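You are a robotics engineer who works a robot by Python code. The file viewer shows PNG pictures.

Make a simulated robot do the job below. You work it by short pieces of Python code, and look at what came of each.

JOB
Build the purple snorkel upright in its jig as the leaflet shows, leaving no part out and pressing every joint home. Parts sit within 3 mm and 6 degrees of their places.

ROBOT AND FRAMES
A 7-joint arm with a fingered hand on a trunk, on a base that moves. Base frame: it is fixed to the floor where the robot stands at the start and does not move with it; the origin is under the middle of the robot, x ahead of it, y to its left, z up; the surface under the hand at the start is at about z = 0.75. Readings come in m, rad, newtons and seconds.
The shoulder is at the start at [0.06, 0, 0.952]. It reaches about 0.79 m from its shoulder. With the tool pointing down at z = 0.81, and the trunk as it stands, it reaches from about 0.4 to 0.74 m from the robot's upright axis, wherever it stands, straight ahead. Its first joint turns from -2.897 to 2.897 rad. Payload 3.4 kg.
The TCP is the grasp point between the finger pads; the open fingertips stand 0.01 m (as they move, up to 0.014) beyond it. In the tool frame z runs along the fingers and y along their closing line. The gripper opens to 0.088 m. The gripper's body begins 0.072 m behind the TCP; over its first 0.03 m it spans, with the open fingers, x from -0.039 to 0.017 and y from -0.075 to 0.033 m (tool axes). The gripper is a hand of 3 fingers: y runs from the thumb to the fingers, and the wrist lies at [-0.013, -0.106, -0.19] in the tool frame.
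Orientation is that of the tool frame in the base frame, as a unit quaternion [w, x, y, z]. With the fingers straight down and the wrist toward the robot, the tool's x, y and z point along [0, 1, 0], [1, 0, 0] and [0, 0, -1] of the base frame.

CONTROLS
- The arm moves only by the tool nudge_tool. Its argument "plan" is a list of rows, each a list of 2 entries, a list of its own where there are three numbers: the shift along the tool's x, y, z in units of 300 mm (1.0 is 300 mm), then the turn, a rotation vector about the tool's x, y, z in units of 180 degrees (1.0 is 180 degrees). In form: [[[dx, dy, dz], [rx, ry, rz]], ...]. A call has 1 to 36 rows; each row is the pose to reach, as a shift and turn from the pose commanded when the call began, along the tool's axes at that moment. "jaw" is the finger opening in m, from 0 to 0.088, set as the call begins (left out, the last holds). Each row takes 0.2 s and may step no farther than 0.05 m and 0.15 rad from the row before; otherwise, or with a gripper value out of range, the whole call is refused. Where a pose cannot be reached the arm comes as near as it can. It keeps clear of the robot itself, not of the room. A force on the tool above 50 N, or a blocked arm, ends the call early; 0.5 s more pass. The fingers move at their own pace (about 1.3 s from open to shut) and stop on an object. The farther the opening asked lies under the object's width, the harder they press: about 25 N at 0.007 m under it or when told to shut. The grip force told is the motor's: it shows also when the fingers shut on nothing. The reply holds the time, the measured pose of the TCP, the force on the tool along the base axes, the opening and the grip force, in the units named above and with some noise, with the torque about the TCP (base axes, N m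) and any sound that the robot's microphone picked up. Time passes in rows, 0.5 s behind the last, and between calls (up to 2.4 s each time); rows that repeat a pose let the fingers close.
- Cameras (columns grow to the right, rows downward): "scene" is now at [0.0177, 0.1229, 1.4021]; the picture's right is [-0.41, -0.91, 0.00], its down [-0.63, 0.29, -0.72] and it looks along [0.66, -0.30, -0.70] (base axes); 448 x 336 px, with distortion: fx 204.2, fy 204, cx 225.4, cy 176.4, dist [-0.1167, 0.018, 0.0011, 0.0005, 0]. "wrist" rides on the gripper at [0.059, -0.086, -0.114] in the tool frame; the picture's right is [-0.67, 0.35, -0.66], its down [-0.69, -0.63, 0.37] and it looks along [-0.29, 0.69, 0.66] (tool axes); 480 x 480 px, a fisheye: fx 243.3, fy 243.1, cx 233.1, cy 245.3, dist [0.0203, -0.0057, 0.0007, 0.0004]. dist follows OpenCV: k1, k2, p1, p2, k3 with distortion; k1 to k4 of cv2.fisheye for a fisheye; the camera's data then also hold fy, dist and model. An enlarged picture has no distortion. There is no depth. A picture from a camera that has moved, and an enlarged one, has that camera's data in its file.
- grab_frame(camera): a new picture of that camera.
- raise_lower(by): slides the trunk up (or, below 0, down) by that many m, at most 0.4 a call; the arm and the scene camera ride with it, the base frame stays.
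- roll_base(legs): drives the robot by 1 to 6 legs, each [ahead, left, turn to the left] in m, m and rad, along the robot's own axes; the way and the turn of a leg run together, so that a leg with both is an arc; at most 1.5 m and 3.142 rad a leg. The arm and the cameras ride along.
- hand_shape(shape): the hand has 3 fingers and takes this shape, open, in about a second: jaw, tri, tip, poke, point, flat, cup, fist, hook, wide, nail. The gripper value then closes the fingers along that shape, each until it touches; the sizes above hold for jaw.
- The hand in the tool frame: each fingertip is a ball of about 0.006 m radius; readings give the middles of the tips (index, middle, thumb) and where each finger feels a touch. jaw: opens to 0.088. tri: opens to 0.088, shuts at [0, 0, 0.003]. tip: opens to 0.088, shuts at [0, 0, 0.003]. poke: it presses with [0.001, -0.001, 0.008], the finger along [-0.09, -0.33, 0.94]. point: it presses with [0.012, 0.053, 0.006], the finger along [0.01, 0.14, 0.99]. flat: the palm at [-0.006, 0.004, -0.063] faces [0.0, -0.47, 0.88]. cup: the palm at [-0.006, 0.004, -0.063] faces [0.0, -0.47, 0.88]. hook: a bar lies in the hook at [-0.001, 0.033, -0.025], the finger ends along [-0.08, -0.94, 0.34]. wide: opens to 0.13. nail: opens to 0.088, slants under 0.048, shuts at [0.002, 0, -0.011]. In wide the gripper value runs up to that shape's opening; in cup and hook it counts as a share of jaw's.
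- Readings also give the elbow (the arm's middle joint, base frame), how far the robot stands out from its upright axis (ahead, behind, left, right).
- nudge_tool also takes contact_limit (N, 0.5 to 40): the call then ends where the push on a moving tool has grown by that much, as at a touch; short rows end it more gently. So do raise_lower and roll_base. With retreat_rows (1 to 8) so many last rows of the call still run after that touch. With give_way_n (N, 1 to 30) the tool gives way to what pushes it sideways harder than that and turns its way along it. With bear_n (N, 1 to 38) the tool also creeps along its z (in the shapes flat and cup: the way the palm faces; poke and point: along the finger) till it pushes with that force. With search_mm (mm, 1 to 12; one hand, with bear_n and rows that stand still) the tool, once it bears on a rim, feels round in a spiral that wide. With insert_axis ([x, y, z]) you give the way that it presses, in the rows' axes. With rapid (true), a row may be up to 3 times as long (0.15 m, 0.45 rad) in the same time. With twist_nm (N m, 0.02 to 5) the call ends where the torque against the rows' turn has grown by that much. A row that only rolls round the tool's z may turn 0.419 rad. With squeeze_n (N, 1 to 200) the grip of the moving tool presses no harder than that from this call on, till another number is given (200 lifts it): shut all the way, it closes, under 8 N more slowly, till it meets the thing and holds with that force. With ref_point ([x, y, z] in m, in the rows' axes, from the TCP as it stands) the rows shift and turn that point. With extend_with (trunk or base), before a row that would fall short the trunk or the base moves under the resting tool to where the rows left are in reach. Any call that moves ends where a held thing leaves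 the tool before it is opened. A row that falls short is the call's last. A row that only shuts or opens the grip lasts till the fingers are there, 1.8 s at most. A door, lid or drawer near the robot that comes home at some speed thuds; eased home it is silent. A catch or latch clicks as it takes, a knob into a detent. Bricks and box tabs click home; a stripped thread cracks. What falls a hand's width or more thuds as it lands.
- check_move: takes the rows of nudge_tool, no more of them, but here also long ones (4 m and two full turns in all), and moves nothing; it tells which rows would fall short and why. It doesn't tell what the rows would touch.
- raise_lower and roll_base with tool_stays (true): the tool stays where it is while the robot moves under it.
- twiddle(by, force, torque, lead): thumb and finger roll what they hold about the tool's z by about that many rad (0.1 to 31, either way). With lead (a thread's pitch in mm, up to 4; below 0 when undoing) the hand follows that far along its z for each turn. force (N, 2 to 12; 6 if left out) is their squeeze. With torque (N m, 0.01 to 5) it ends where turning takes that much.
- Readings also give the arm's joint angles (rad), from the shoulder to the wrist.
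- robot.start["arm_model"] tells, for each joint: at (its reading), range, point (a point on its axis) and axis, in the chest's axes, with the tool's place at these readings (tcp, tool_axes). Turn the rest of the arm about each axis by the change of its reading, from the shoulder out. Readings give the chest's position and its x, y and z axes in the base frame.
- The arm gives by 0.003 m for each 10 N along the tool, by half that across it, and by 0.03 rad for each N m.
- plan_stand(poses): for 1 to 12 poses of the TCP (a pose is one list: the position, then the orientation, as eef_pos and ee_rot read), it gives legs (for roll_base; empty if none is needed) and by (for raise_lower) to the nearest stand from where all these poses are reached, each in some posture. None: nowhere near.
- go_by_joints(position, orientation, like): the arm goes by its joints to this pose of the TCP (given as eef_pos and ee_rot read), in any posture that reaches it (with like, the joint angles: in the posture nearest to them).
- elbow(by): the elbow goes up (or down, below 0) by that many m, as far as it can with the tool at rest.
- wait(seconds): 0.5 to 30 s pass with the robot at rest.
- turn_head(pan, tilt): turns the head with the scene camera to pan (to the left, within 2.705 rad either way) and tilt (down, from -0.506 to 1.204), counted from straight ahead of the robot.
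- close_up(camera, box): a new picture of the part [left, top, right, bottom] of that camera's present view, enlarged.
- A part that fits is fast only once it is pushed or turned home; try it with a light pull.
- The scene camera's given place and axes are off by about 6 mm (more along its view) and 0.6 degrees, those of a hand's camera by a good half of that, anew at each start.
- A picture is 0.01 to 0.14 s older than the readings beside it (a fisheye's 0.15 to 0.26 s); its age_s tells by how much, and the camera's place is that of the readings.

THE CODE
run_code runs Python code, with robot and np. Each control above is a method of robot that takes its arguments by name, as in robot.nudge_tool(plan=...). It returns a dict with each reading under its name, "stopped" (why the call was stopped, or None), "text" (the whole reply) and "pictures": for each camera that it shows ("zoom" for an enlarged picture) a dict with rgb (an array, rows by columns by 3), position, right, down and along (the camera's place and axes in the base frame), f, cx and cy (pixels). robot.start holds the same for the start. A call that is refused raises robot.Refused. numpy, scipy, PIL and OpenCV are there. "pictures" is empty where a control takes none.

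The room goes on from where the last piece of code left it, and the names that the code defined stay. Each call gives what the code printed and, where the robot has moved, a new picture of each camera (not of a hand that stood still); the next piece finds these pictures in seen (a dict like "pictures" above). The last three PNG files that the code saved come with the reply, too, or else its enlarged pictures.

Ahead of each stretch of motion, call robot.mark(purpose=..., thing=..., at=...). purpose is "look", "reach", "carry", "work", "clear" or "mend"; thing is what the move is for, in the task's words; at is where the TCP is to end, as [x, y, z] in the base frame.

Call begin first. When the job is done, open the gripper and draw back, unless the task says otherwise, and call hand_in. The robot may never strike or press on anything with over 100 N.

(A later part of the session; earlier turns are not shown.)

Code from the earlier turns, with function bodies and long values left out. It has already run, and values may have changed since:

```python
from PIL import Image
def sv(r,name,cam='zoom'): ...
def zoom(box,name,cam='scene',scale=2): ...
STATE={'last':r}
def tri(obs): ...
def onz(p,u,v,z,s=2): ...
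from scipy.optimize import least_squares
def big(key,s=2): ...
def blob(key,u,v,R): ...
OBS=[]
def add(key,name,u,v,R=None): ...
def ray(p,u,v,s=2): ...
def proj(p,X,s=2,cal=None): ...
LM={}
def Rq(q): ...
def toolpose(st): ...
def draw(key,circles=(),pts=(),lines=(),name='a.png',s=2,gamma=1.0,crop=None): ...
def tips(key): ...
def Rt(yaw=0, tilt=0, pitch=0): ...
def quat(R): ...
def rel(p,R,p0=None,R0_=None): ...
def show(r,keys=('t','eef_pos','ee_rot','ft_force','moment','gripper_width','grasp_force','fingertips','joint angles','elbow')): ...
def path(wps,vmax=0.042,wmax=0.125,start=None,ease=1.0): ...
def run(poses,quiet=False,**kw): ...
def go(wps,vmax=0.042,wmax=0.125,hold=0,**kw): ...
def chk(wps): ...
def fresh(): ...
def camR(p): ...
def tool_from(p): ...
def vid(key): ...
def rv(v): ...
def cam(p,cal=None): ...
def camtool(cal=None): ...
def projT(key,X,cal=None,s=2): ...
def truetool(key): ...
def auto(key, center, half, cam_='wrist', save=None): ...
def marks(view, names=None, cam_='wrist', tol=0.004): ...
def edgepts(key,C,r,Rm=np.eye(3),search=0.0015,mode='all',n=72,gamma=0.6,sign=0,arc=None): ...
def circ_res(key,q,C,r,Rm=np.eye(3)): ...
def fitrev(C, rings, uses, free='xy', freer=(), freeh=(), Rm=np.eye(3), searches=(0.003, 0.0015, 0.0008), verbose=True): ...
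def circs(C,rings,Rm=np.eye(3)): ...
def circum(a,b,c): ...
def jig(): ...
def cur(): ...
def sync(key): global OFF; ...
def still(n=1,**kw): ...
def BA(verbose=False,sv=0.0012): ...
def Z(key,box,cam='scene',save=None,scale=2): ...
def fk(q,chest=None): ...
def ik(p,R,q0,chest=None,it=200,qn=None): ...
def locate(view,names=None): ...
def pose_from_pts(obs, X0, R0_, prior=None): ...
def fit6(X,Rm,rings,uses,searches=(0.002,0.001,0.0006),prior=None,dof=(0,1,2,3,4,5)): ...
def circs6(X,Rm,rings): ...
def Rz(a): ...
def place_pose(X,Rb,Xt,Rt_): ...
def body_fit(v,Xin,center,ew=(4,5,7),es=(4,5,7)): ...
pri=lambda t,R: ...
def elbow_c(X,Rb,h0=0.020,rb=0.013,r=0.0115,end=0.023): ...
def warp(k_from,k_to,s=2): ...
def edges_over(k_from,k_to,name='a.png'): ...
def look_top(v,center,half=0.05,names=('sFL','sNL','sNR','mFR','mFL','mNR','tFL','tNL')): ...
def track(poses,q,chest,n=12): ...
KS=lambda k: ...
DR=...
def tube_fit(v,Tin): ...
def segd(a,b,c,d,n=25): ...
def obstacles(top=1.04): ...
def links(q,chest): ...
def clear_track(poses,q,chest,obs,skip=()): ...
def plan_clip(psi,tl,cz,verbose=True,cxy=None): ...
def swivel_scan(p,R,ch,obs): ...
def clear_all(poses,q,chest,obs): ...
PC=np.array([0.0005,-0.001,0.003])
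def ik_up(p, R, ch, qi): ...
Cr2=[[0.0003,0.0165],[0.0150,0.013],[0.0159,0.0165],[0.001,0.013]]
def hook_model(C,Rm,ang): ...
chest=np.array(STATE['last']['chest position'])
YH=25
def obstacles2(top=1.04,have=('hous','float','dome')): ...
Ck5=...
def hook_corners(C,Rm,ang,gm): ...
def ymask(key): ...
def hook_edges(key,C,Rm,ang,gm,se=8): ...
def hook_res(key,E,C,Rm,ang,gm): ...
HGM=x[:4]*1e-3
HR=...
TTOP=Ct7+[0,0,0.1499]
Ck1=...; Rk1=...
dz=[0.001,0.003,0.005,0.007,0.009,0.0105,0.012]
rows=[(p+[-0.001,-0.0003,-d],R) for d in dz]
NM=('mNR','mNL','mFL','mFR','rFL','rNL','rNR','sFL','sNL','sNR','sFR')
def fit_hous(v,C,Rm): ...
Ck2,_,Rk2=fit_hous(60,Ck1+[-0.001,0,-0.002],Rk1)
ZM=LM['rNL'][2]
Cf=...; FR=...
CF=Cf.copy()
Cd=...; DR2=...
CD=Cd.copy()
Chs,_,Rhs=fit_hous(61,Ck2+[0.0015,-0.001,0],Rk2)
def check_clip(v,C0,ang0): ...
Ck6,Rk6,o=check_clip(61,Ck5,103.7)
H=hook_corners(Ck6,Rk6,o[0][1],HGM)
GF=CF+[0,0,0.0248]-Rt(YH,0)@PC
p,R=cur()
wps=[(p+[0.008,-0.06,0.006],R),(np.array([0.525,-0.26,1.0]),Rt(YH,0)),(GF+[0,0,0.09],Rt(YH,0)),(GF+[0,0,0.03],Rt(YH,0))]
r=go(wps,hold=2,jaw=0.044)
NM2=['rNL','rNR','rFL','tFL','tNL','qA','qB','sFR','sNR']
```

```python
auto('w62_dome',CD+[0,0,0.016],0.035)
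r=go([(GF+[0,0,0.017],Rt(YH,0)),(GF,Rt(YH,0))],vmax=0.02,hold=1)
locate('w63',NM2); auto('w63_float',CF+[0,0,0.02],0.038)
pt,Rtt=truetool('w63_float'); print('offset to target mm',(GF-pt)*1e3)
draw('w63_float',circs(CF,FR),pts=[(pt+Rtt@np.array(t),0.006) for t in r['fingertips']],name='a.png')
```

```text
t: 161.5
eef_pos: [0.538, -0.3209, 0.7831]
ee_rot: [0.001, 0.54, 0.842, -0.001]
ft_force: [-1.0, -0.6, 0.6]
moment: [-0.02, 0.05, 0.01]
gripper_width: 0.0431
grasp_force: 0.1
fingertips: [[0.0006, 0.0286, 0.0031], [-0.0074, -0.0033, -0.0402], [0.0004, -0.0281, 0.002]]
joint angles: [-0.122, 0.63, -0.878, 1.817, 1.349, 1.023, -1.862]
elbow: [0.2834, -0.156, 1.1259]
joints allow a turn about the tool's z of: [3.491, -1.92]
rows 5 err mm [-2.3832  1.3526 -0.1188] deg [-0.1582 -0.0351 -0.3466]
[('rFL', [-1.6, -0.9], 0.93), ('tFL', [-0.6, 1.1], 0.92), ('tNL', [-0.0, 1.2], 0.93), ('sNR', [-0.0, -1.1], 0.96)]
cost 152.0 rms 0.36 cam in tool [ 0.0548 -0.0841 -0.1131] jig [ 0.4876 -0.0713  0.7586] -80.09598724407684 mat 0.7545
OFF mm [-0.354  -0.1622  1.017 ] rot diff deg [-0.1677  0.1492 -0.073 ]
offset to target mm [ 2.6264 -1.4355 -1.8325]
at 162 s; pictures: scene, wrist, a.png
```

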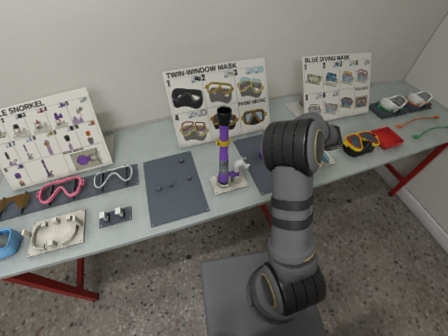

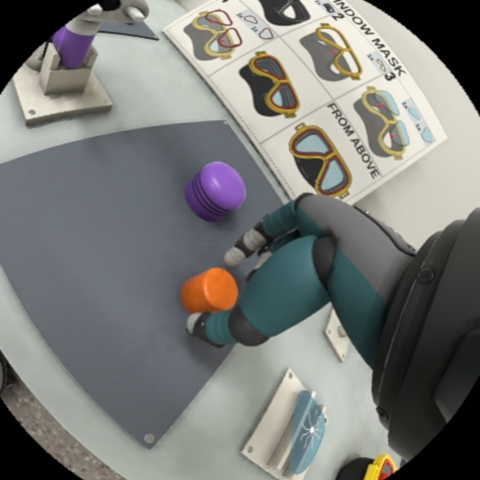

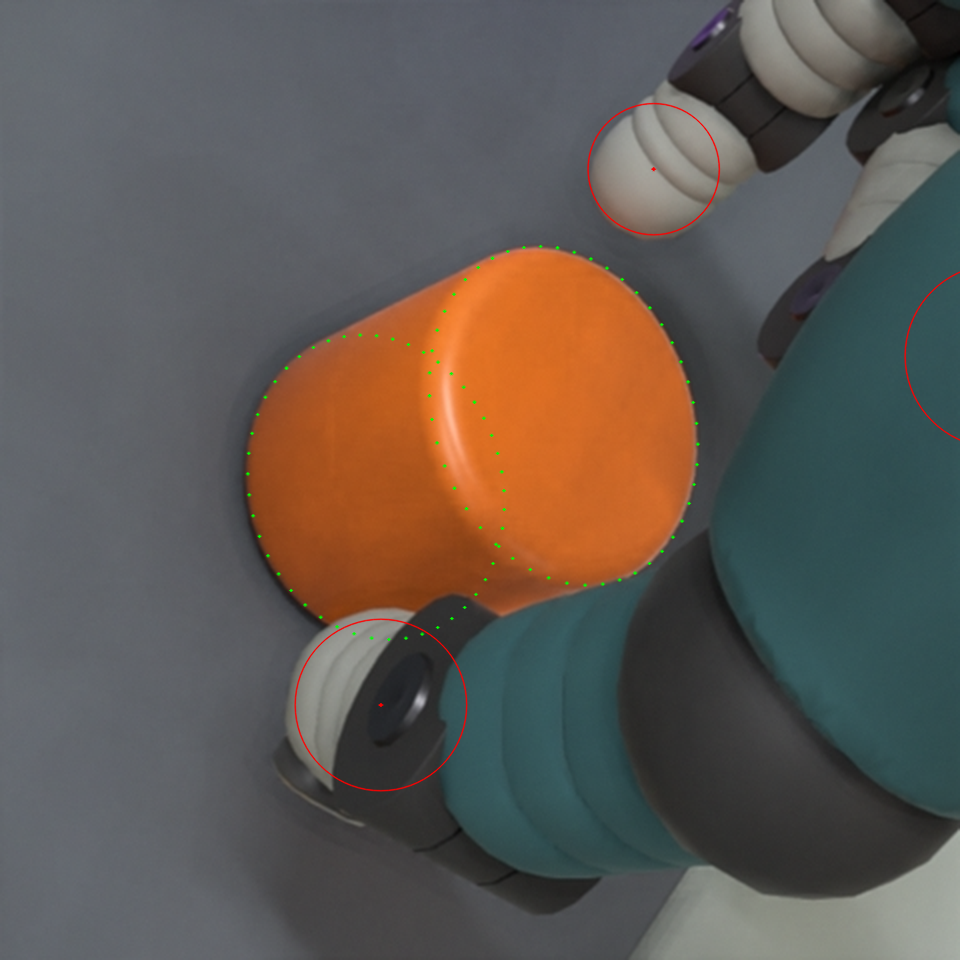

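```python
p,R=cur()
r=run([(GF,R)]*5,jaw=0,squeeze_n=7)
locate('w64',NM2); auto('w64_float',CF+[0,0,0.02],0.038)
Ck,_,Rk=fitrev(CF,FR,[('w64_float',1,'far'),('w64_float',0,'near')],free='xyt',searches=(0.0015,0.001,0.0006))
pt,Rtt=truetool('w64_float'); FL_T=Rtt.T@(Ck-pt); FL_R=Rtt.T@Rk; print(FL_T)
draw('w64_float',circs(Ck,FR,Rk),name='a.png')
```

```text
t: 163.1
eef_pos: [0.5413, -0.3214, 0.7804]
ee_rot: [0.001, 0.54, 0.842, -0.002]
ft_force: [-0.5, 0.0, 0.7]
mean force: [-0.02, -0.14, -0.08]
moment: [-0.02, 0.0, 0.0]
gripper_width: 0.0241
grasp_force: 6.5
fingertips: [[0.0006, 0.0155, 0.0036], [-0.0073, -0.0029, -0.0435], [-0.0001, -0.0196, 0.0023]]
touch: [[0.0002, 0.0134, 0.0029], -, [-0.0002, -0.0149, 0.0022]]
joint angles: [-0.112, 0.646, -0.871, 1.801, 1.356, 1.026, -1.861]
elbow: [0.2867, -0.1576, 1.1233]
joints allow a turn about the tool's z of: [3.491, -1.745]
rows 5 err mm [ 0.6736  0.9355 -0.8675] deg [-0.0964  0.0618 -0.0001]
[('rFL', [-1.2, -0.1], 0.93), ('tFL', [-0.2, 1.8], 0.92), ('tNL', [0.3, 2.0], 0.92), ('sNR', [0.3, -0.4], 0.96)]
cost 153.3 rms 0.36 cam in tool [ 0.0548 -0.0841 -0.1132] jig [ 0.4876 -0.0713  0.7586] -80.09157500748012 mat 0.7545
OFF mm [-0.676  -0.8971  1.0104] rot diff deg [-0.1215  0.0216 -0.1043]
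C [ 0.5398 -0.3221  0.7545] rings [[1.5, 13.7], [28.7, 13.8]] axis [-0.008 -0.003  1.   ] med mm [(36, 0.07), (29, 0.01)]
[ 0.0007 -0.0006  0.0269]
at 163 s; pictures: scene, wrist, a.png
```

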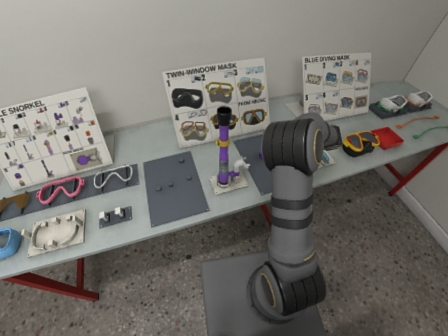

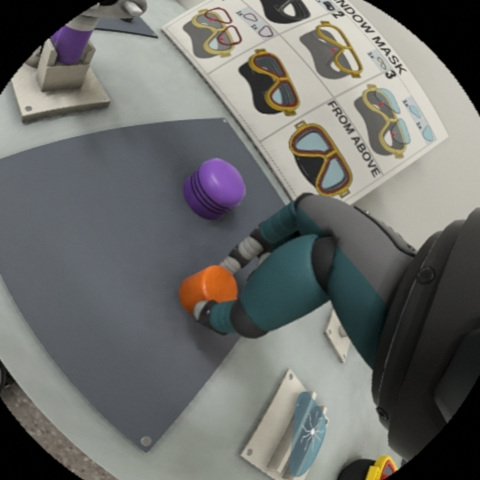

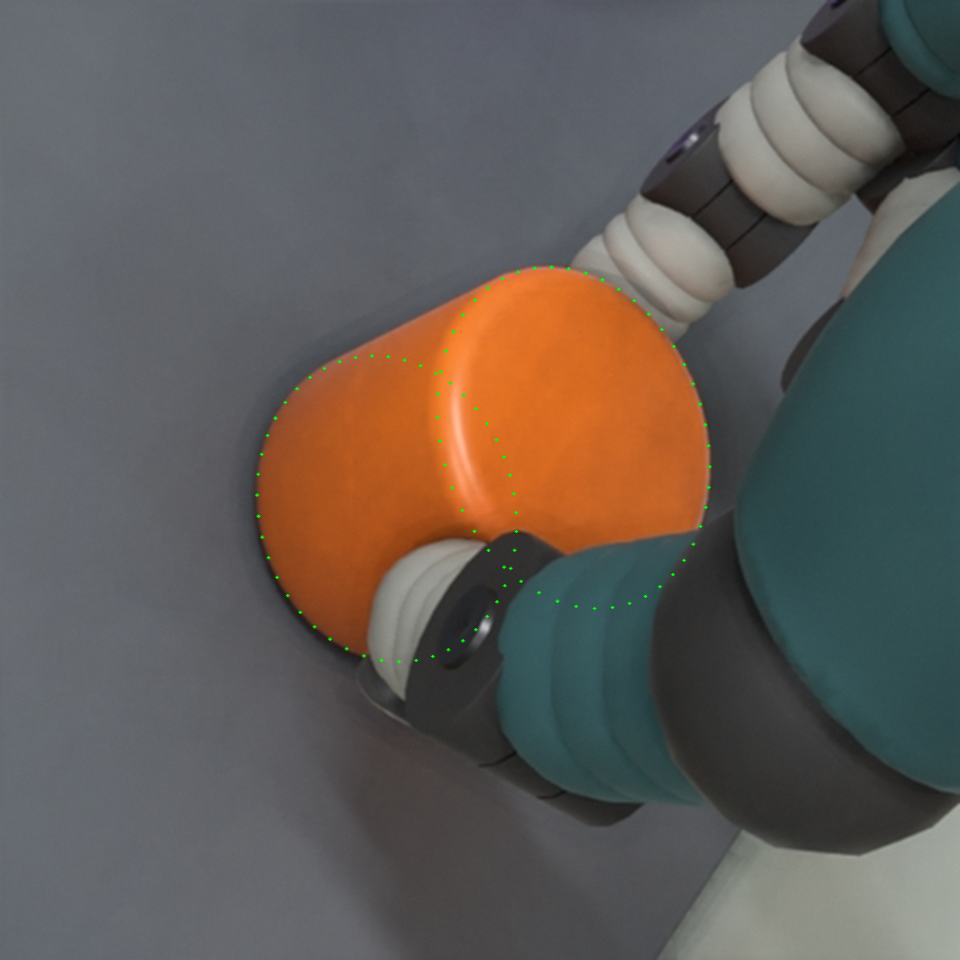

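```python
p,R=cur(); HTOP=Chs+Rhs[:,2]*0.037
Rh=Rz(-5)@rv(np.cross(Rk[:,2],[0,0,1]))@R
ptar=HTOP+[0,0,0.011]-Rh@FL_T
robot.mark(purpose='carry',thing='orange float',at=(ptar-[0,0,0.029]).round(4).tolist())
wps=[(p+[0,0,0.05],R),(np.array([0.515,-0.245,1.03]),Rh),(ptar+[0.004,-0.045,0.016],Rh),(ptar,Rh)]
ps=path(wps)
print([np.round(a+b@FL_T-HTOP,3).tolist() for a,b in ps[-6:]])
q=clear_all(ps,np.array(r['joint angles']),chest,obstacles2(top=1.06,have=('dome',)))
r=run(ps+[ps[-1]]*2)
look_top('65',HTOP+[0,0,0.008],0.045,names=NM)
pt,Rtt=truetool('w65_held')
def fit_float(v,C,Rm,free='xyzt'): return fitrev(C,FR,[(f'w{v}_held',1,'far'),(f'w{v}_held',0,'near'),(f's{v}_held',0,'near'),(f's{v}_held',1,'far')],free=free,Rm=Rm,searches=(0.0012,0.0006))
Ck,_,Rk=fit_float(65,pt+Rtt@FL_T,Rtt@FL_R); print((Ck-HTOP)*1e3,(pt+Rtt@FL_T-HTOP)*1e3)
draw('w65_held',circs(Ck,FR,Rk)+circs(Chs,HR[1:3],Rhs),name='a.png',gamma=0.8); draw('s65_held',circs(Ck,FR,Rk)+circs(Chs,HR[1:3],Rhs),name='b.png',gamma=0.8)
```

```text
[[0.021, -0.152, -0.037], [0.016, -0.123, -0.009], [0.01, -0.089, 0.014], [0.005, -0.051, 0.027], [0.001, -0.012, 0.017], [0.0, 0.0, 0.011]]
0 [-0.13  0.62 -0.89  1.79  1.32  1.04 -1.82] 0.0 0.104 [ 0.45  -0.377  0.985]
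4 [-0.48  0.27 -1.16  1.67  0.88  1.13 -1.31] 0.0 0.064 [ 0.436 -0.341  1.144]
8 [-0.87 -0.17 -1.01  1.49  0.16  1.18 -0.53] 0.0 0.05 [ 0.411 -0.241  1.273]
12 [-0.91 -0.21 -0.64  1.5  -0.07  1.18 -0.1 ] 0.0 0.076 [ 0.395 -0.119  1.293]
[(('thb', 'tube'), (0.03, 12)), (('idx', 'dome'), (0.031, 0)), (('idx', 'tube'), (0.031, 12)), (('thb', 'dome'), (0.08, 0)), (('hand', 'tube'), (0.088, 12)), (('hand', 'dome'), (0.094, 0)), (('cam', 'flange'), (0.134, 0)), (('flange', 'tube'), (0.137, 12)), (('hand', 'flange'), (0.141, 0))]
t: 166.2
eef_pos: [0.4855, -0.0731, 1.1032]
ee_rot: [-0.002, 0.576, 0.818, -0.005]
ft_force: [-0.7, 0.0, -0.8]
mean force: [0.09, 0.14, -0.63]
moment: [-0.02, -0.01, -0.02]
gripper_width: 0.0224
grasp_force: 7.0
fingertips: [[0.0006, 0.0155, 0.0036], [-0.0074, -0.0016, -0.0486], [0.0003, -0.0196, 0.0019]]
touch: [[-0.0001, 0.0123, 0.0034], -, [-0.0001, -0.0144, 0.0032]]
joint angles: [-0.841, -0.218, -0.592, 1.513, -0.056, 1.176, -0.117]
elbow: [0.1075, -0.1824, 1.1895]
joints allow a turn about the tool's z of: [1.745, -1.222]
rows 15 err mm [-4.2705 -1.4477  1.9555] deg [ 0.0673 -0.0014  0.0422]
[('mNR', [-0.3, 2.2], 0.99), ('mFL', [0.3, 2.6], 0.94), ('mFR', [0.1, 2.2], 0.95), ('rNL', [-0.5, 2.1], 0.86), ('sFL', [-0.1, 2.1], 0.96), ('sNR', [-0.3, 2.0], 0.97)]
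cost 155.6 rms 0.36 cam in tool [ 0.0548 -0.0841 -0.1132] jig [ 0.4875 -0.0712  0.7586] -80.09248678165058 mat 0.7545
OFF mm [ 0.3826 -1.7306 -0.5085] rot diff deg [-0.1204 -0.0043 -0.0086]
C [ 0.4852 -0.0741  1.0764] rings [[1.5, 13.7], [28.7, 13.8]] axis [-0.039  0.003  0.999] med mm [(35, 0.06), (29, 0.08), (32, 0.42), (30, 0.17)]
[-2.8902 -1.8156 12.1121] [-3.2093 -2.3067 11.4362]
at 166 s; pictures: scene, wrist, a.png, b.png
```

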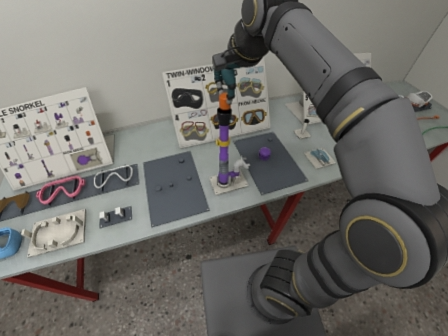

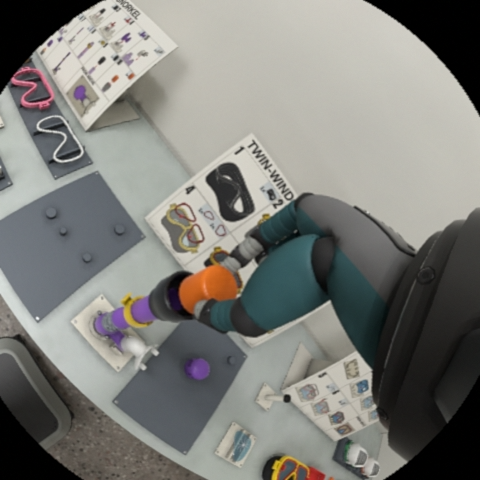

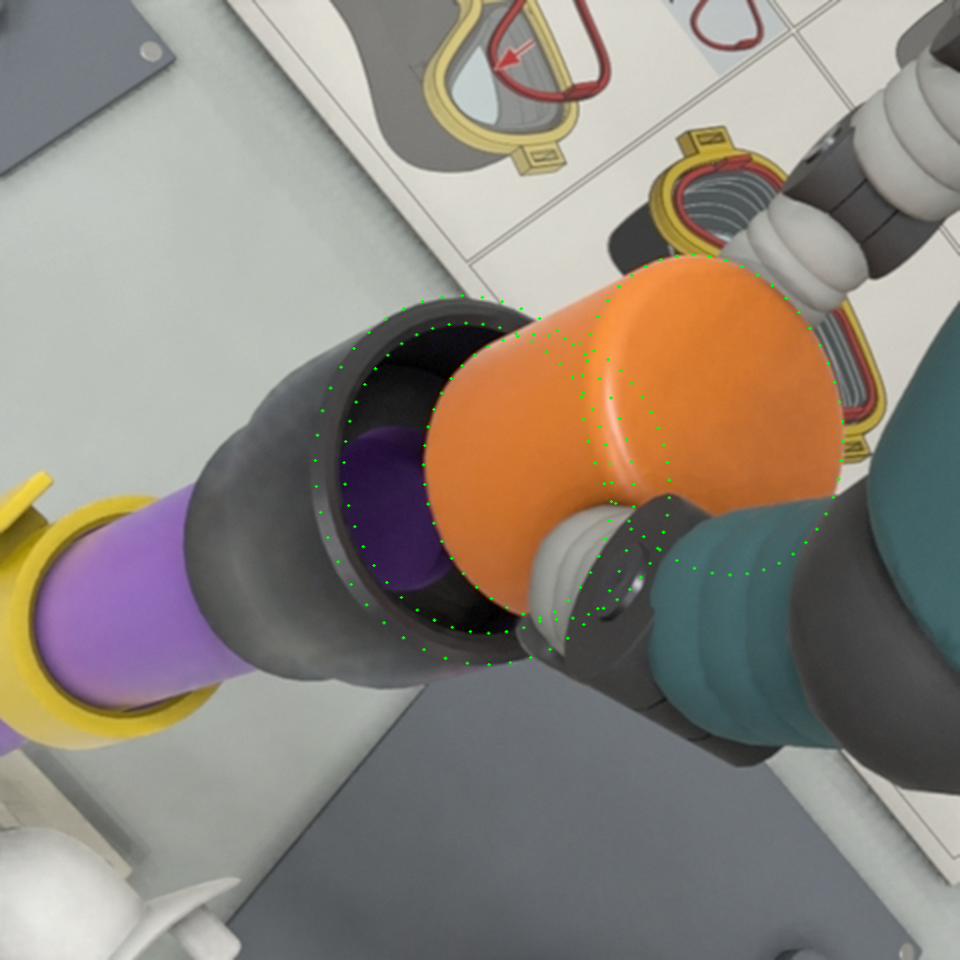

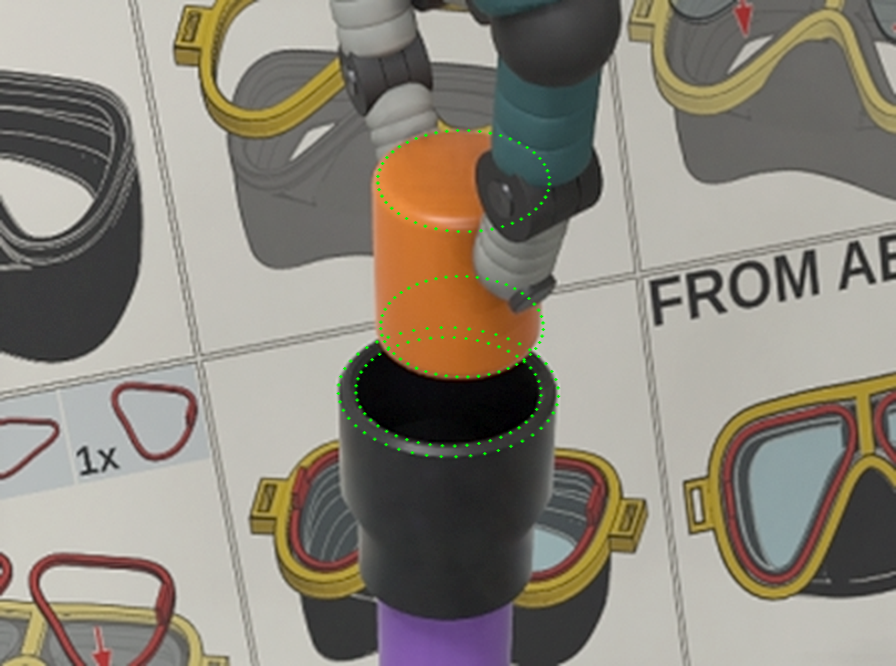

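```python
Cm=(Ck+pt+Rtt@FL_T)/2; Rm=rv(0.5*np.cross([0,0,1],Rk[:,2]))
ax=np.array([0.004,-0.004,1.]); Rg=rv(np.cross([0,0,1],ax))
p1,R1=place_pose(Cm,Rm,HTOP+ax*0.006,Rg)
rows=[(p1,R1)]+[(p1-ax*d,R1) for d in (0.006,0.012,0.018,0.022,0.0245,0.026)]
r=run(rows,contact_limit=3); print(r['stopped'],r.get('heard'))
look_top('66',HTOP+[0,0,0.0],0.04,names=NM)
p65,R65=truetool('w65_held'); FL_T=R65.T@(Cm-p65)
pt,Rtt=truetool('w66_held'); Cn=pt+Rtt@FL_T; print('float bottom vs mouth',(Cn-HTOP)*1e3)
draw('w66_held',circs(Cn,FR[1:]),name='a.png',gamma=0.8); draw('s66_held',circs(Cn,FR[1:]),name='b.png',gamma=0.8)
```

```text
t: 168.7
eef_pos: [0.4912, -0.0701, 1.0725]
ee_rot: [-0.015, 0.574, 0.819, -0.006]
ft_force: [-1.3, 0.9, 0.7]
moment: [0.02, -0.02, 0.04]
gripper_width: 0.0224
grasp_force: 6.9
fingertips: [[0.0006, 0.0155, 0.0036], [-0.0074, -0.0016, -0.0486], [0.0003, -0.0196, 0.0019]]
touch: [[0.0002, 0.0127, 0.0034], -, [-0.0003, -0.0138, 0.0032]]
joint angles: [-0.834, -0.211, -0.6, 1.602, -0.03, 1.103, -0.126]
elbow: [0.1058, -0.1837, 1.1869]
joints allow a turn about the tool's z of: [1.92, -1.396]
stopped in row 7: the force on the tool changed by as much as was asked; the commanded pose now lies on the row's line, as far along as the tool got
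rows 7 err mm [2.1099 1.0089 1.1042] deg [ 0.4439 -0.0538  0.2387]
stopped in row 7: the force on the tool changed by as much as was asked; the commanded pose now lies on the row's line, as far along as the tool got None
[('mNR', [0.0, -0.0], 1.0), ('mFL', [-0.1, -0.3], 0.94), ('mFR', [-0.3, -0.2], 0.94), ('rNL', [-0.2, 0.1], 0.82), ('sFL', [-0.0, -0.0], 0.96), ('sNR', [-0.1, 0.0], 0.97)]
cost 156.5 rms 0.36 cam in tool [ 0.0548 -0.0841 -0.1132] jig [ 0.4875 -0.0712  0.7586] -80.09347124229033 mat 0.7545
OFF mm [-0.008   0.0162  0.232 ] rot diff deg [-0.1084  0.1389 -0.1385]
float bottom vs mouth [  1.5943   3.0412 -18.1364]
at 169 s; pictures: scene, wrist, a.png, b.png
```

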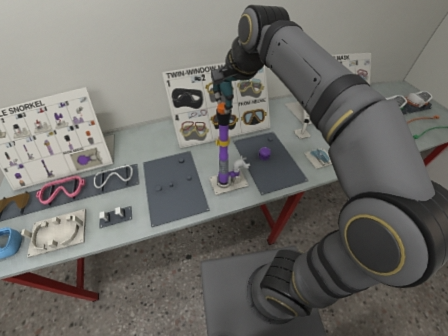

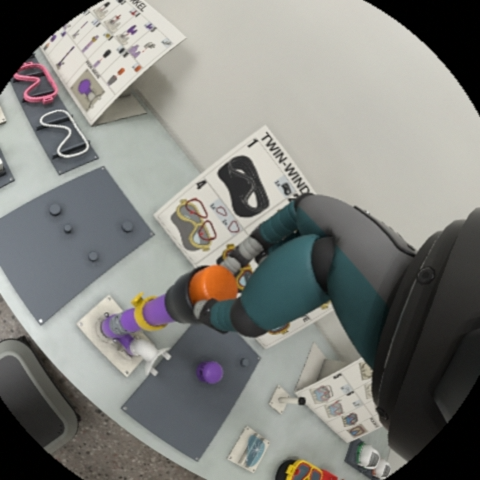

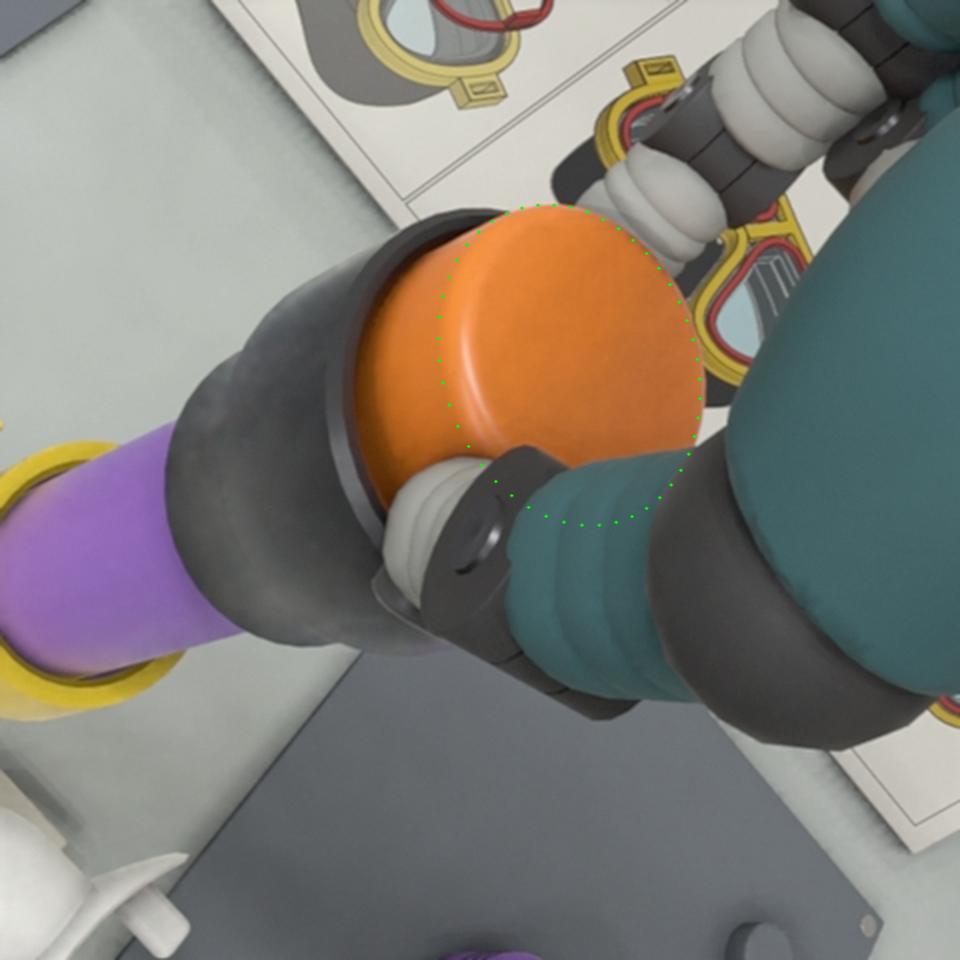

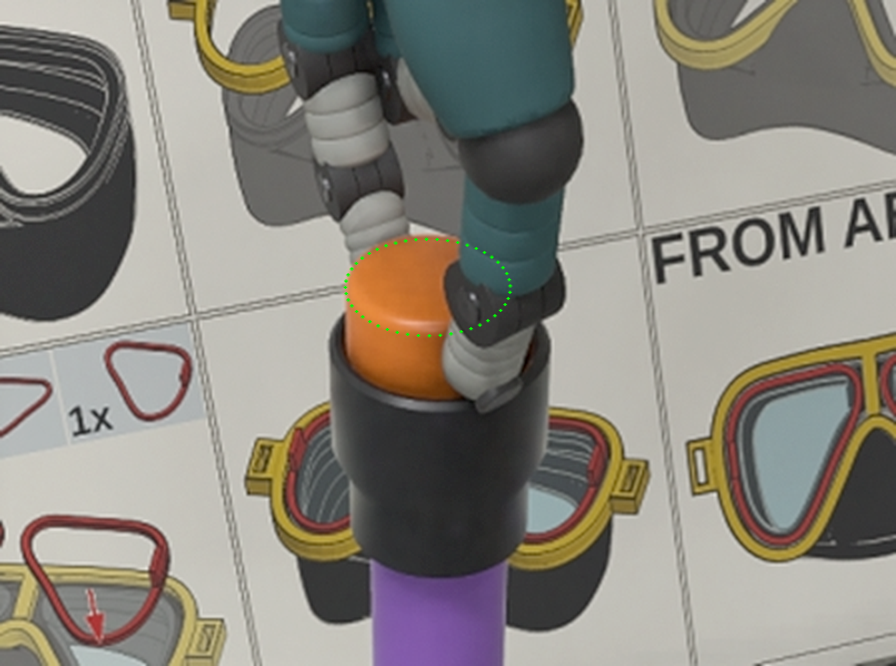

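```python
p,R=cur()
Ck,_,Rk=fitrev(Cn,FR,[('w66_held',1,'far'),('s66_held',1,'far')],free='xyz',searches=(0.0012,0.0006))
d=(HTOP-Ck)*[1,1,0]; print(d)
r=run([(p+d*0.85+[0,0,0.0003],R)]*2)
look_top('67',HTOP+[0,0,0.0],0.04,names=NM)
pt,Rtt=truetool('w67_held'); Cn=pt+Rtt@FL_T; print('float bottom vs mouth',(Cn-HTOP)*1e3)
Image.fromarray(big('w67_held')).save('a.png'); Image.fromarray(big('s67_held')).save('b.png')
if np.linalg.norm((Cn-HTOP)[:2])<0.0016:
    p,R=cur(); robot.mark(purpose='clear',thing='orange float',at=(p+[0,0,0.03]).round(4).tolist())
    r=run([(p,R),(p+[0,0,0.002],R),(p+[0,0,0.012],R),(p+[0,0,0.028],R)],jaw=0.046)
```

```text
C [ 0.4896 -0.0695  1.0469] rings [[1.5, 13.7], [28.7, 13.8]] axis [0. 0. 1.] med mm [(36, 0.08), (31, 0.11)]
[-0.0016 -0.0028  0.    ]
t: 169.2
eef_pos: [0.4888, -0.0741, 1.0733]
ee_rot: [-0.015, 0.574, 0.819, -0.006]
ft_force: [0.4, 0.5, 2.4]
moment: [0.05, -0.02, -0.01]
gripper_width: 0.0224
grasp_force: 7.6
fingertips: [[0.0006, 0.0155, 0.0036], [-0.0074, -0.0016, -0.0486], [0.0003, -0.0196, 0.0019]]
touch: [[-0.0001, 0.0129, 0.0038], -, [0.0001, -0.0141, 0.0033]]
joint angles: [-0.833, -0.218, -0.6, 1.606, -0.031, 1.105, -0.129]
elbow: [0.1047, -0.1825, 1.1874]
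joints allow a turn about the tool's z of: [1.92, -1.396]
rows 2 err mm [-1.07   -1.6357  0.5   ] deg [0. 0. 0.]
[('mNR', [-1.7, -2.9], 0.99), ('mFL', [-1.5, -2.9], 0.94), ('mFR', [-1.6, -3.1], 0.95), ('rNL', [-1.8, -3.1], 0.82), ('sFL', [-1.5, -3.0], 0.96), ('sNR', [-1.6, -3.1], 0.97)]
cost 160.1 rms 0.36 cam in tool [ 0.0548 -0.0841 -0.1131] jig [ 0.4875 -0.0713  0.7585] -80.0932214978438 mat 0.7545
OFF mm [ 1.5296  2.7733 -0.3788] rot diff deg [-0.1017  0.1544 -0.1161]
float bottom vs mouth [  0.7244   1.8008 -17.9467]
at 169 s; pictures: scene, wrist, a.png, b.png
```

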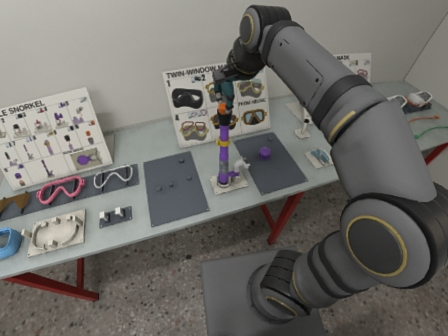

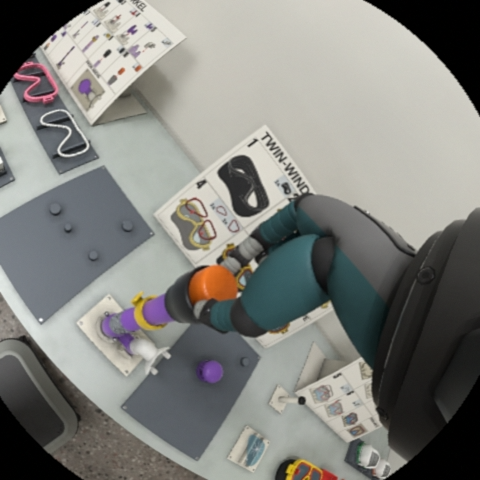

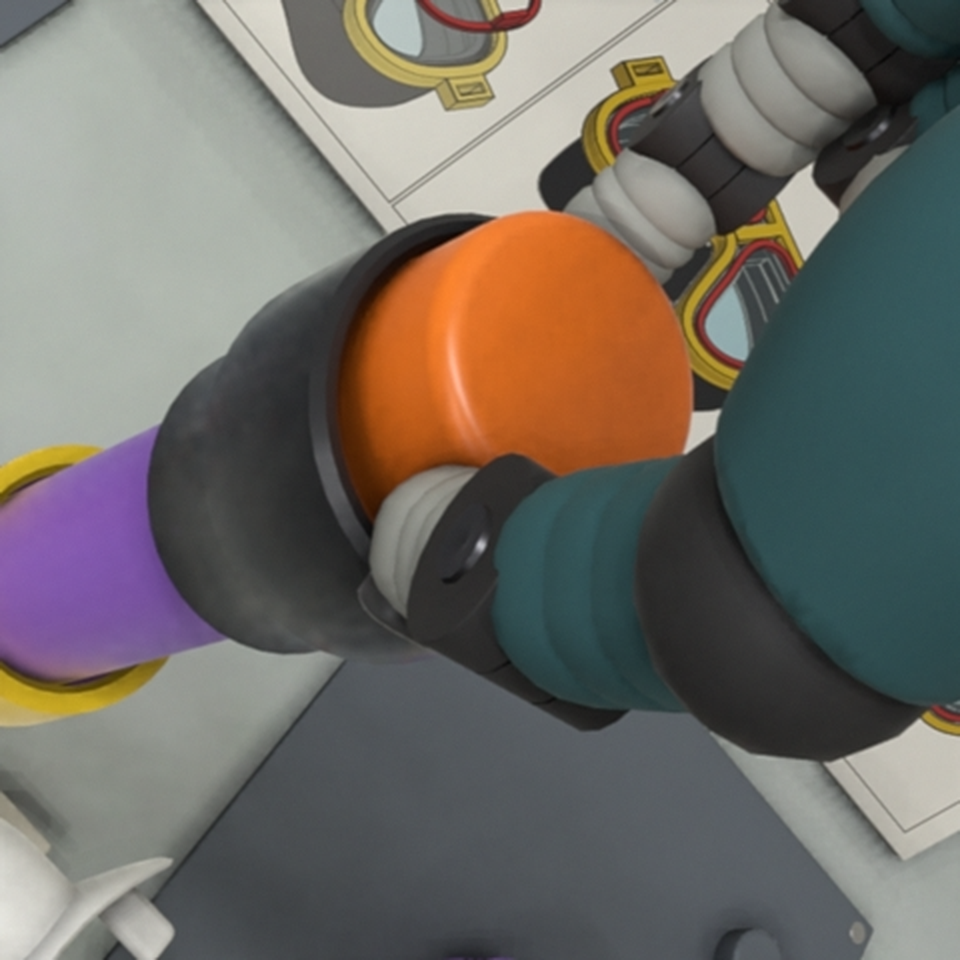

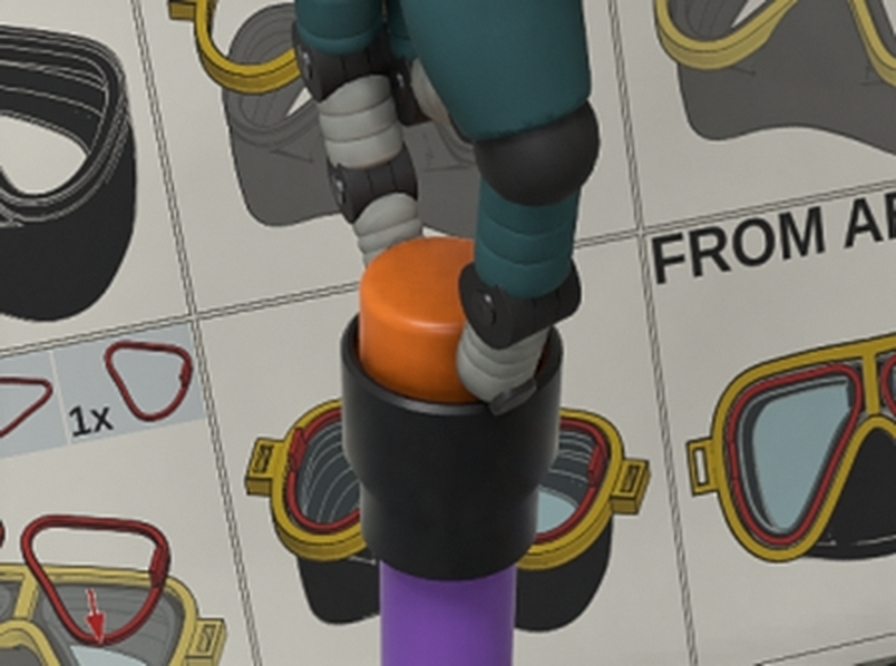

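```python
OBS[:]=[o for o in OBS if not o[0].startswith('w67')]
look_top('68',HTOP+[0,0,0.0],0.04,names=NM)
def fit_both(v,Cf0,Ch0):
    Cf_,_,_=fitrev(Cf0,FR,[(f'w{v}_held',1,'far'),(f's{v}_held',1,'far')],free='xyz',searches=(0.002,0.0012,0.0006))
    Ch_,_,Rh_=fitrev(Ch0,HR,[(f'w{v}_held',2,'near'),(f'w{v}_held',0,'near'),(f's{v}_held',0,'near'),(f's{v}_held',2,'near')],free='xyz',Rm=Rhs,searches=(0.0015,0.001,0.0006))
    print('float vs housing mm',(Cf_-Ch_-Rh_[:,2]*0.019)*1e3)
    draw(f'w{v}_held',circs(Cf_,FR[1:])+circs(Ch_,HR[:3:2],Rh_),name='a.png',gamma=0.8); draw(f's{v}_held',circs(Cf_,FR[1:])+circs(Ch_,HR[:3:2],Rh_),name='b.png',gamma=0.8)
    return Cf_,Ch_
Cf_,Ch_=fit_both(68,Ck+d*0.85,Chs+[0,-0.0005,0])
```

```text
[('mNR', [-1.6, -2.9], 0.99), ('mFL', [-1.5, -2.9], 0.94), ('mFR', [-1.6, -3.0], 0.95), ('rNL', [-1.7, -3.1], 0.82), ('sFL', [-1.5, -2.9], 0.96), ('sNR', [-1.6, -3.1], 0.97)]
cost 160.0 rms 0.36 cam in tool [ 0.0548 -0.0841 -0.1131] jig [ 0.4875 -0.0713  0.7585] -80.09284998107441 mat 0.7545
OFF mm [ 1.5222  2.7772 -0.3754] rot diff deg [-0.1021  0.1545 -0.1196]
C [ 0.4892 -0.0708  1.0466] rings [[1.5, 13.7], [28.7, 13.8]] axis [0. 0. 1.] med mm [(36, 0.06), (30, 0.25)]
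C [ 0.4888 -0.0722  1.0263] rings [[0.3, 16.0], [36.2, 16.0], [36.2, 19.0], [19.3, 16.0], [19.0, 9.0], [13.6, 9.0]] axis [ 0.012 -0.013  1.   ] med mm [(22, 0.18), (29, 0.05), (31, 0.24), (30, 0.37)]
float vs housing mm [0.1838 1.6419 1.3641]
at 169 s; pictures: a.png, b.png
```

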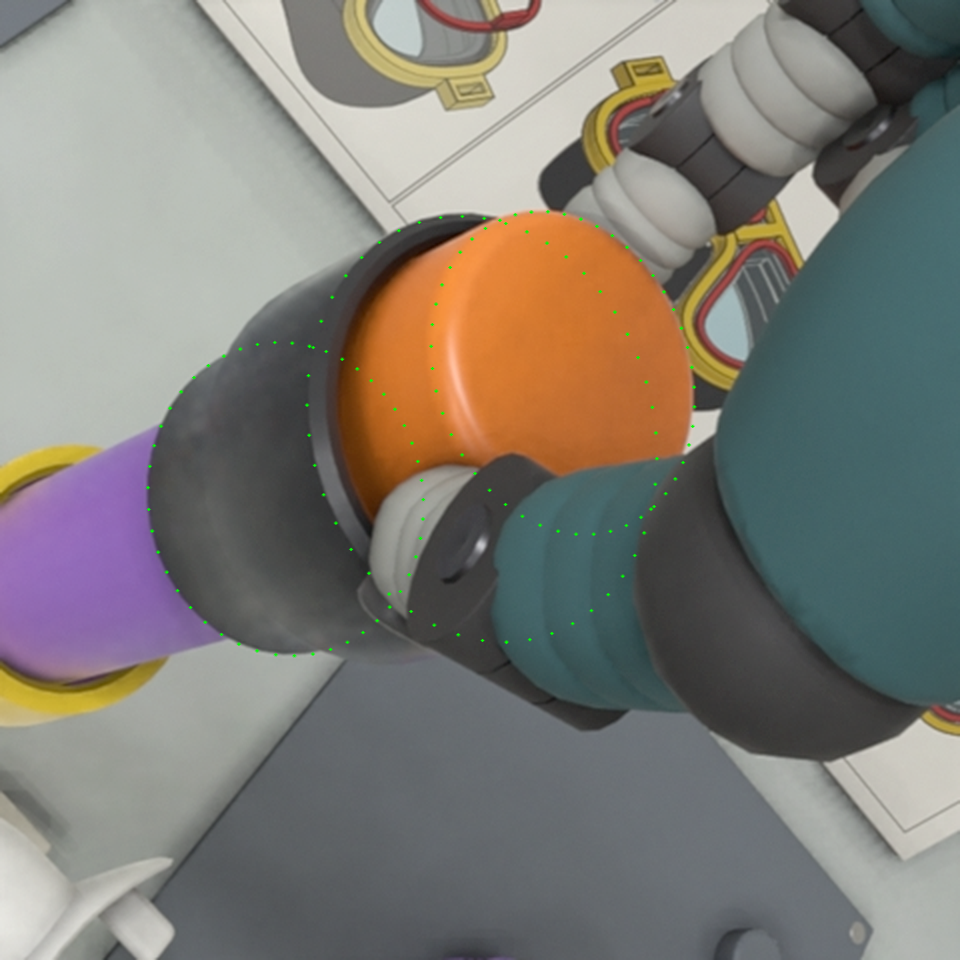

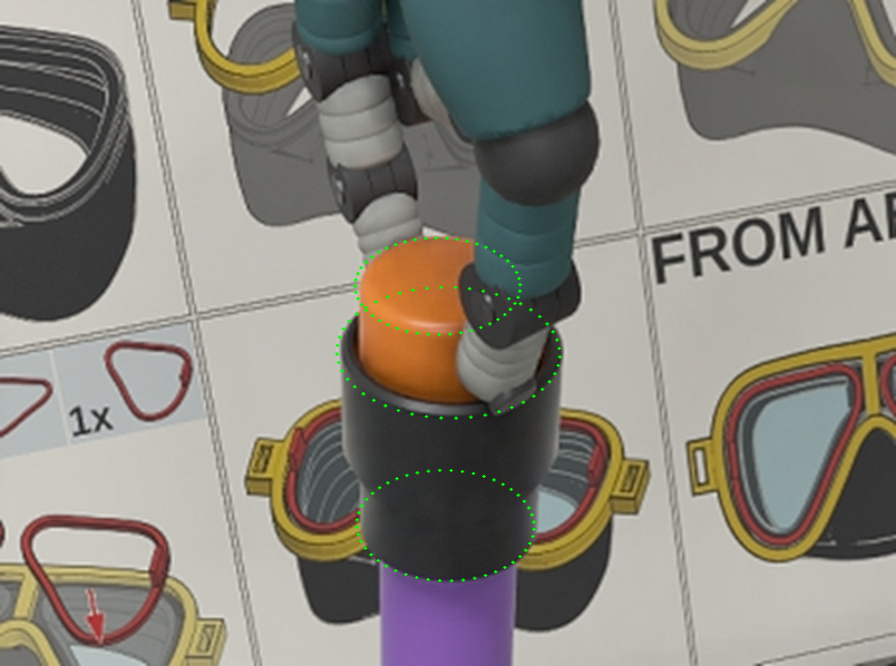

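```python
OBS[:]=[o for o in OBS if not o[0].startswith('w68')]
p,R=cur(); robot.mark(purpose='clear',thing='orange float',at=(p+[0,0,0.03]).round(4).tolist())
r=run([(p+[0,0,0.0008],R),(p+[0,0,0.002],R),(p+[0,0,0.012],R),(p+[0,0,0.028],R)],jaw=0.05)
look_top('69',HTOP+[0,0,0.0],0.04,names=NM)
Cf_,Ch_=fit_both(69,Cf_+[-0.0005,-0.001,-0.001],Chs)
```

```text
t: 171.5
eef_pos: [0.4902, -0.0738, 1.1012]
ee_rot: [-0.015, 0.576, 0.817, -0.008]
ft_force: [-0.7, 0.0, 0.2]
moment: [0.02, 0.0, -0.04]
gripper_width: 0.0509
grasp_force: 0.0
fingertips: [[-0.0001, 0.0297, 0.0028], [-0.0067, -0.0033, -0.0403], [0.0003, -0.0321, 0.0035]]
joint angles: [-0.829, -0.182, -0.614, 1.482, -0.003, 1.197, -0.147]
elbow: [0.1147, -0.1785, 1.189]
joints allow a turn about the tool's z of: [1.745, -1.222]
rows 4 err mm [ 1.4  0.3 -0.1] deg [-0.1925  0.1336 -0.3158]
[('mNR', [-0.7, 0.6], 0.99), ('mFL', [0.3, 2.0], 0.94), ('mFR', [0.5, 1.1], 0.94), ('rNL', [-0.4, -0.3], 0.85), ('sFL', [0.0, 0.6], 0.96), ('sNR', [-0.2, -0.1], 0.97)]
cost 159.0 rms 0.36 cam in tool [ 0.0548 -0.0841 -0.1132] jig [ 0.4875 -0.0712  0.7586] -80.09434060695055 mat 0.7545
OFF mm [ 0.5851 -0.3819 -2.1631] rot diff deg [0.0657 0.0164 0.1329]
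C [ 0.4885 -0.0725  1.0469] rings [[1.5, 13.7], [28.7, 13.8]] axis [0. 0. 1.] med mm [(36, 0.05), (33, 0.21)]
C [ 0.4883 -0.0717  1.0264] rings [[0.3, 16.0], [36.2, 16.0], [36.2, 19.0], [19.3, 16.0], [19.0, 9.0], [13.6, 9.0]] axis [ 0.012 -0.013  1.   ] med mm [(25, 0.07), (29, 0.04), (31, 0.04), (31, 0.4)]
float vs housing mm [-0.0909 -0.518   1.4906]
at 171 s; pictures: scene, wrist, a.png, b.png
```

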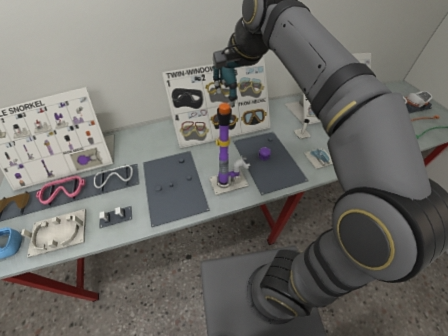

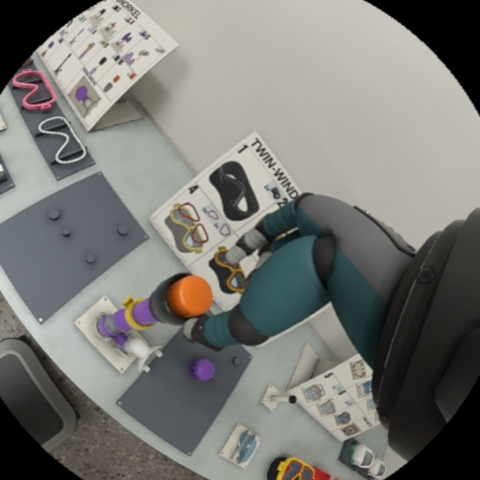

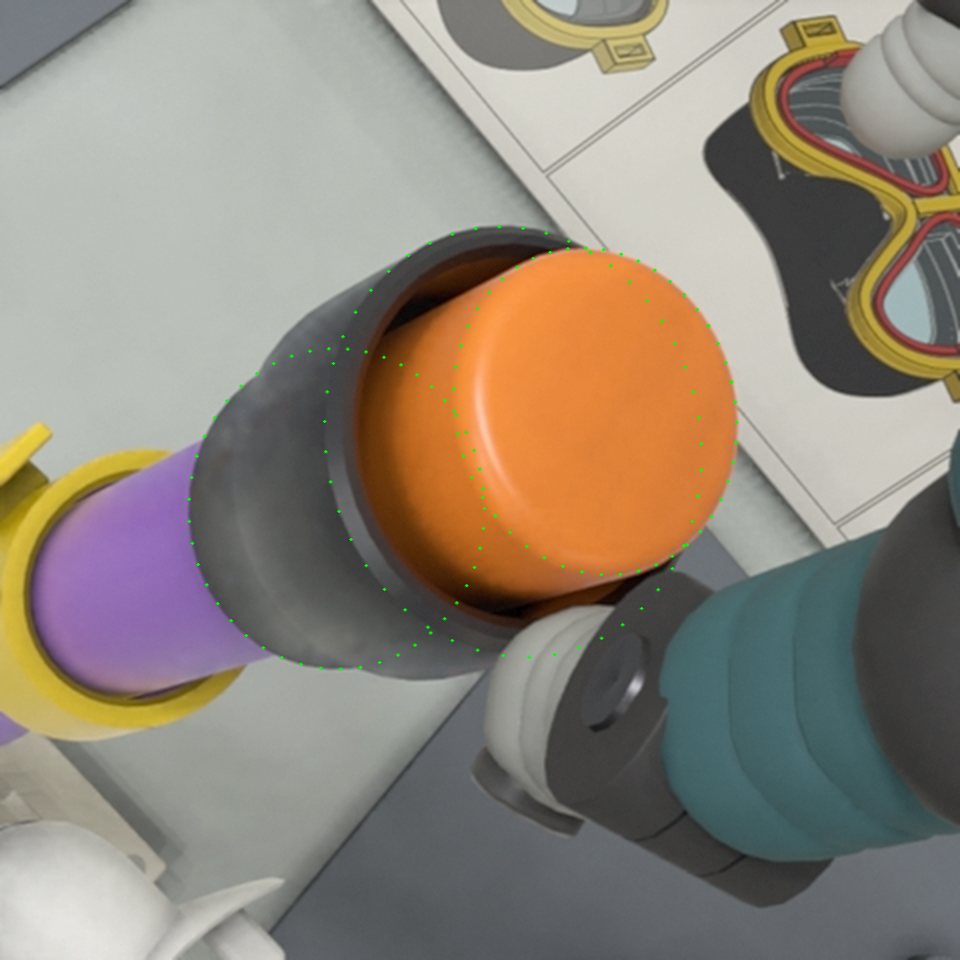

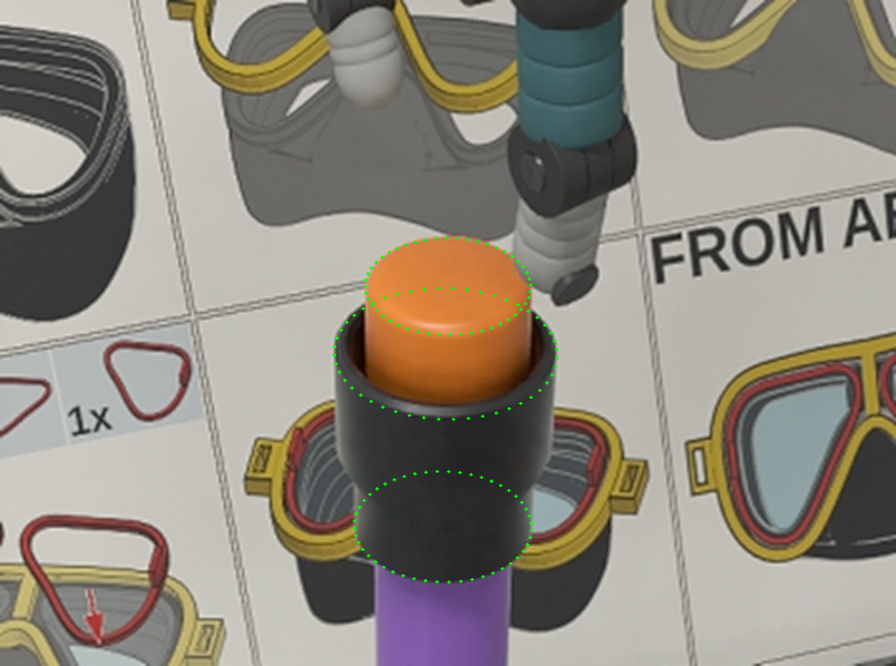

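```python
Chs2=Ch_.copy(); CFs=Cf_.copy()
DR3=[[0.0005,0.0224],[0.010,0.0225],[0.014,0.0225],[0.018,0.0225],[0.024,0.0225],[0.030,0.0205],[0.034,0.012]]
Cd,DR3,_=fitrev(CD,DR3,[('w62_dome',0,'near'),('w55_dome',0,'near'),('w39_dome',0,'near'),('s39_dome',0,'near')],free='xy',freer=(0,),searches=(0.001,0.0006)); CD=Cd.copy()
draw('w62_dome',circs(CD,DR3),name='a.png'); draw('s39_dome',circs(CD,DR3),name='b.png')
```

```text
C [ 0.5959 -0.2528  0.7545] rings [[0.5, 22.5], [10.0, 22.5], [14.0, 22.5], [18.0, 22.5], [24.0, 22.5], [30.0, 20.5], [34.0, 12.0]] axis [0. 0. 1.] med mm [(30, 0.14), (29, 0.07), (29, 0.26), (31, 0.14)]
at 171 s; pictures: a.png, b.png
```

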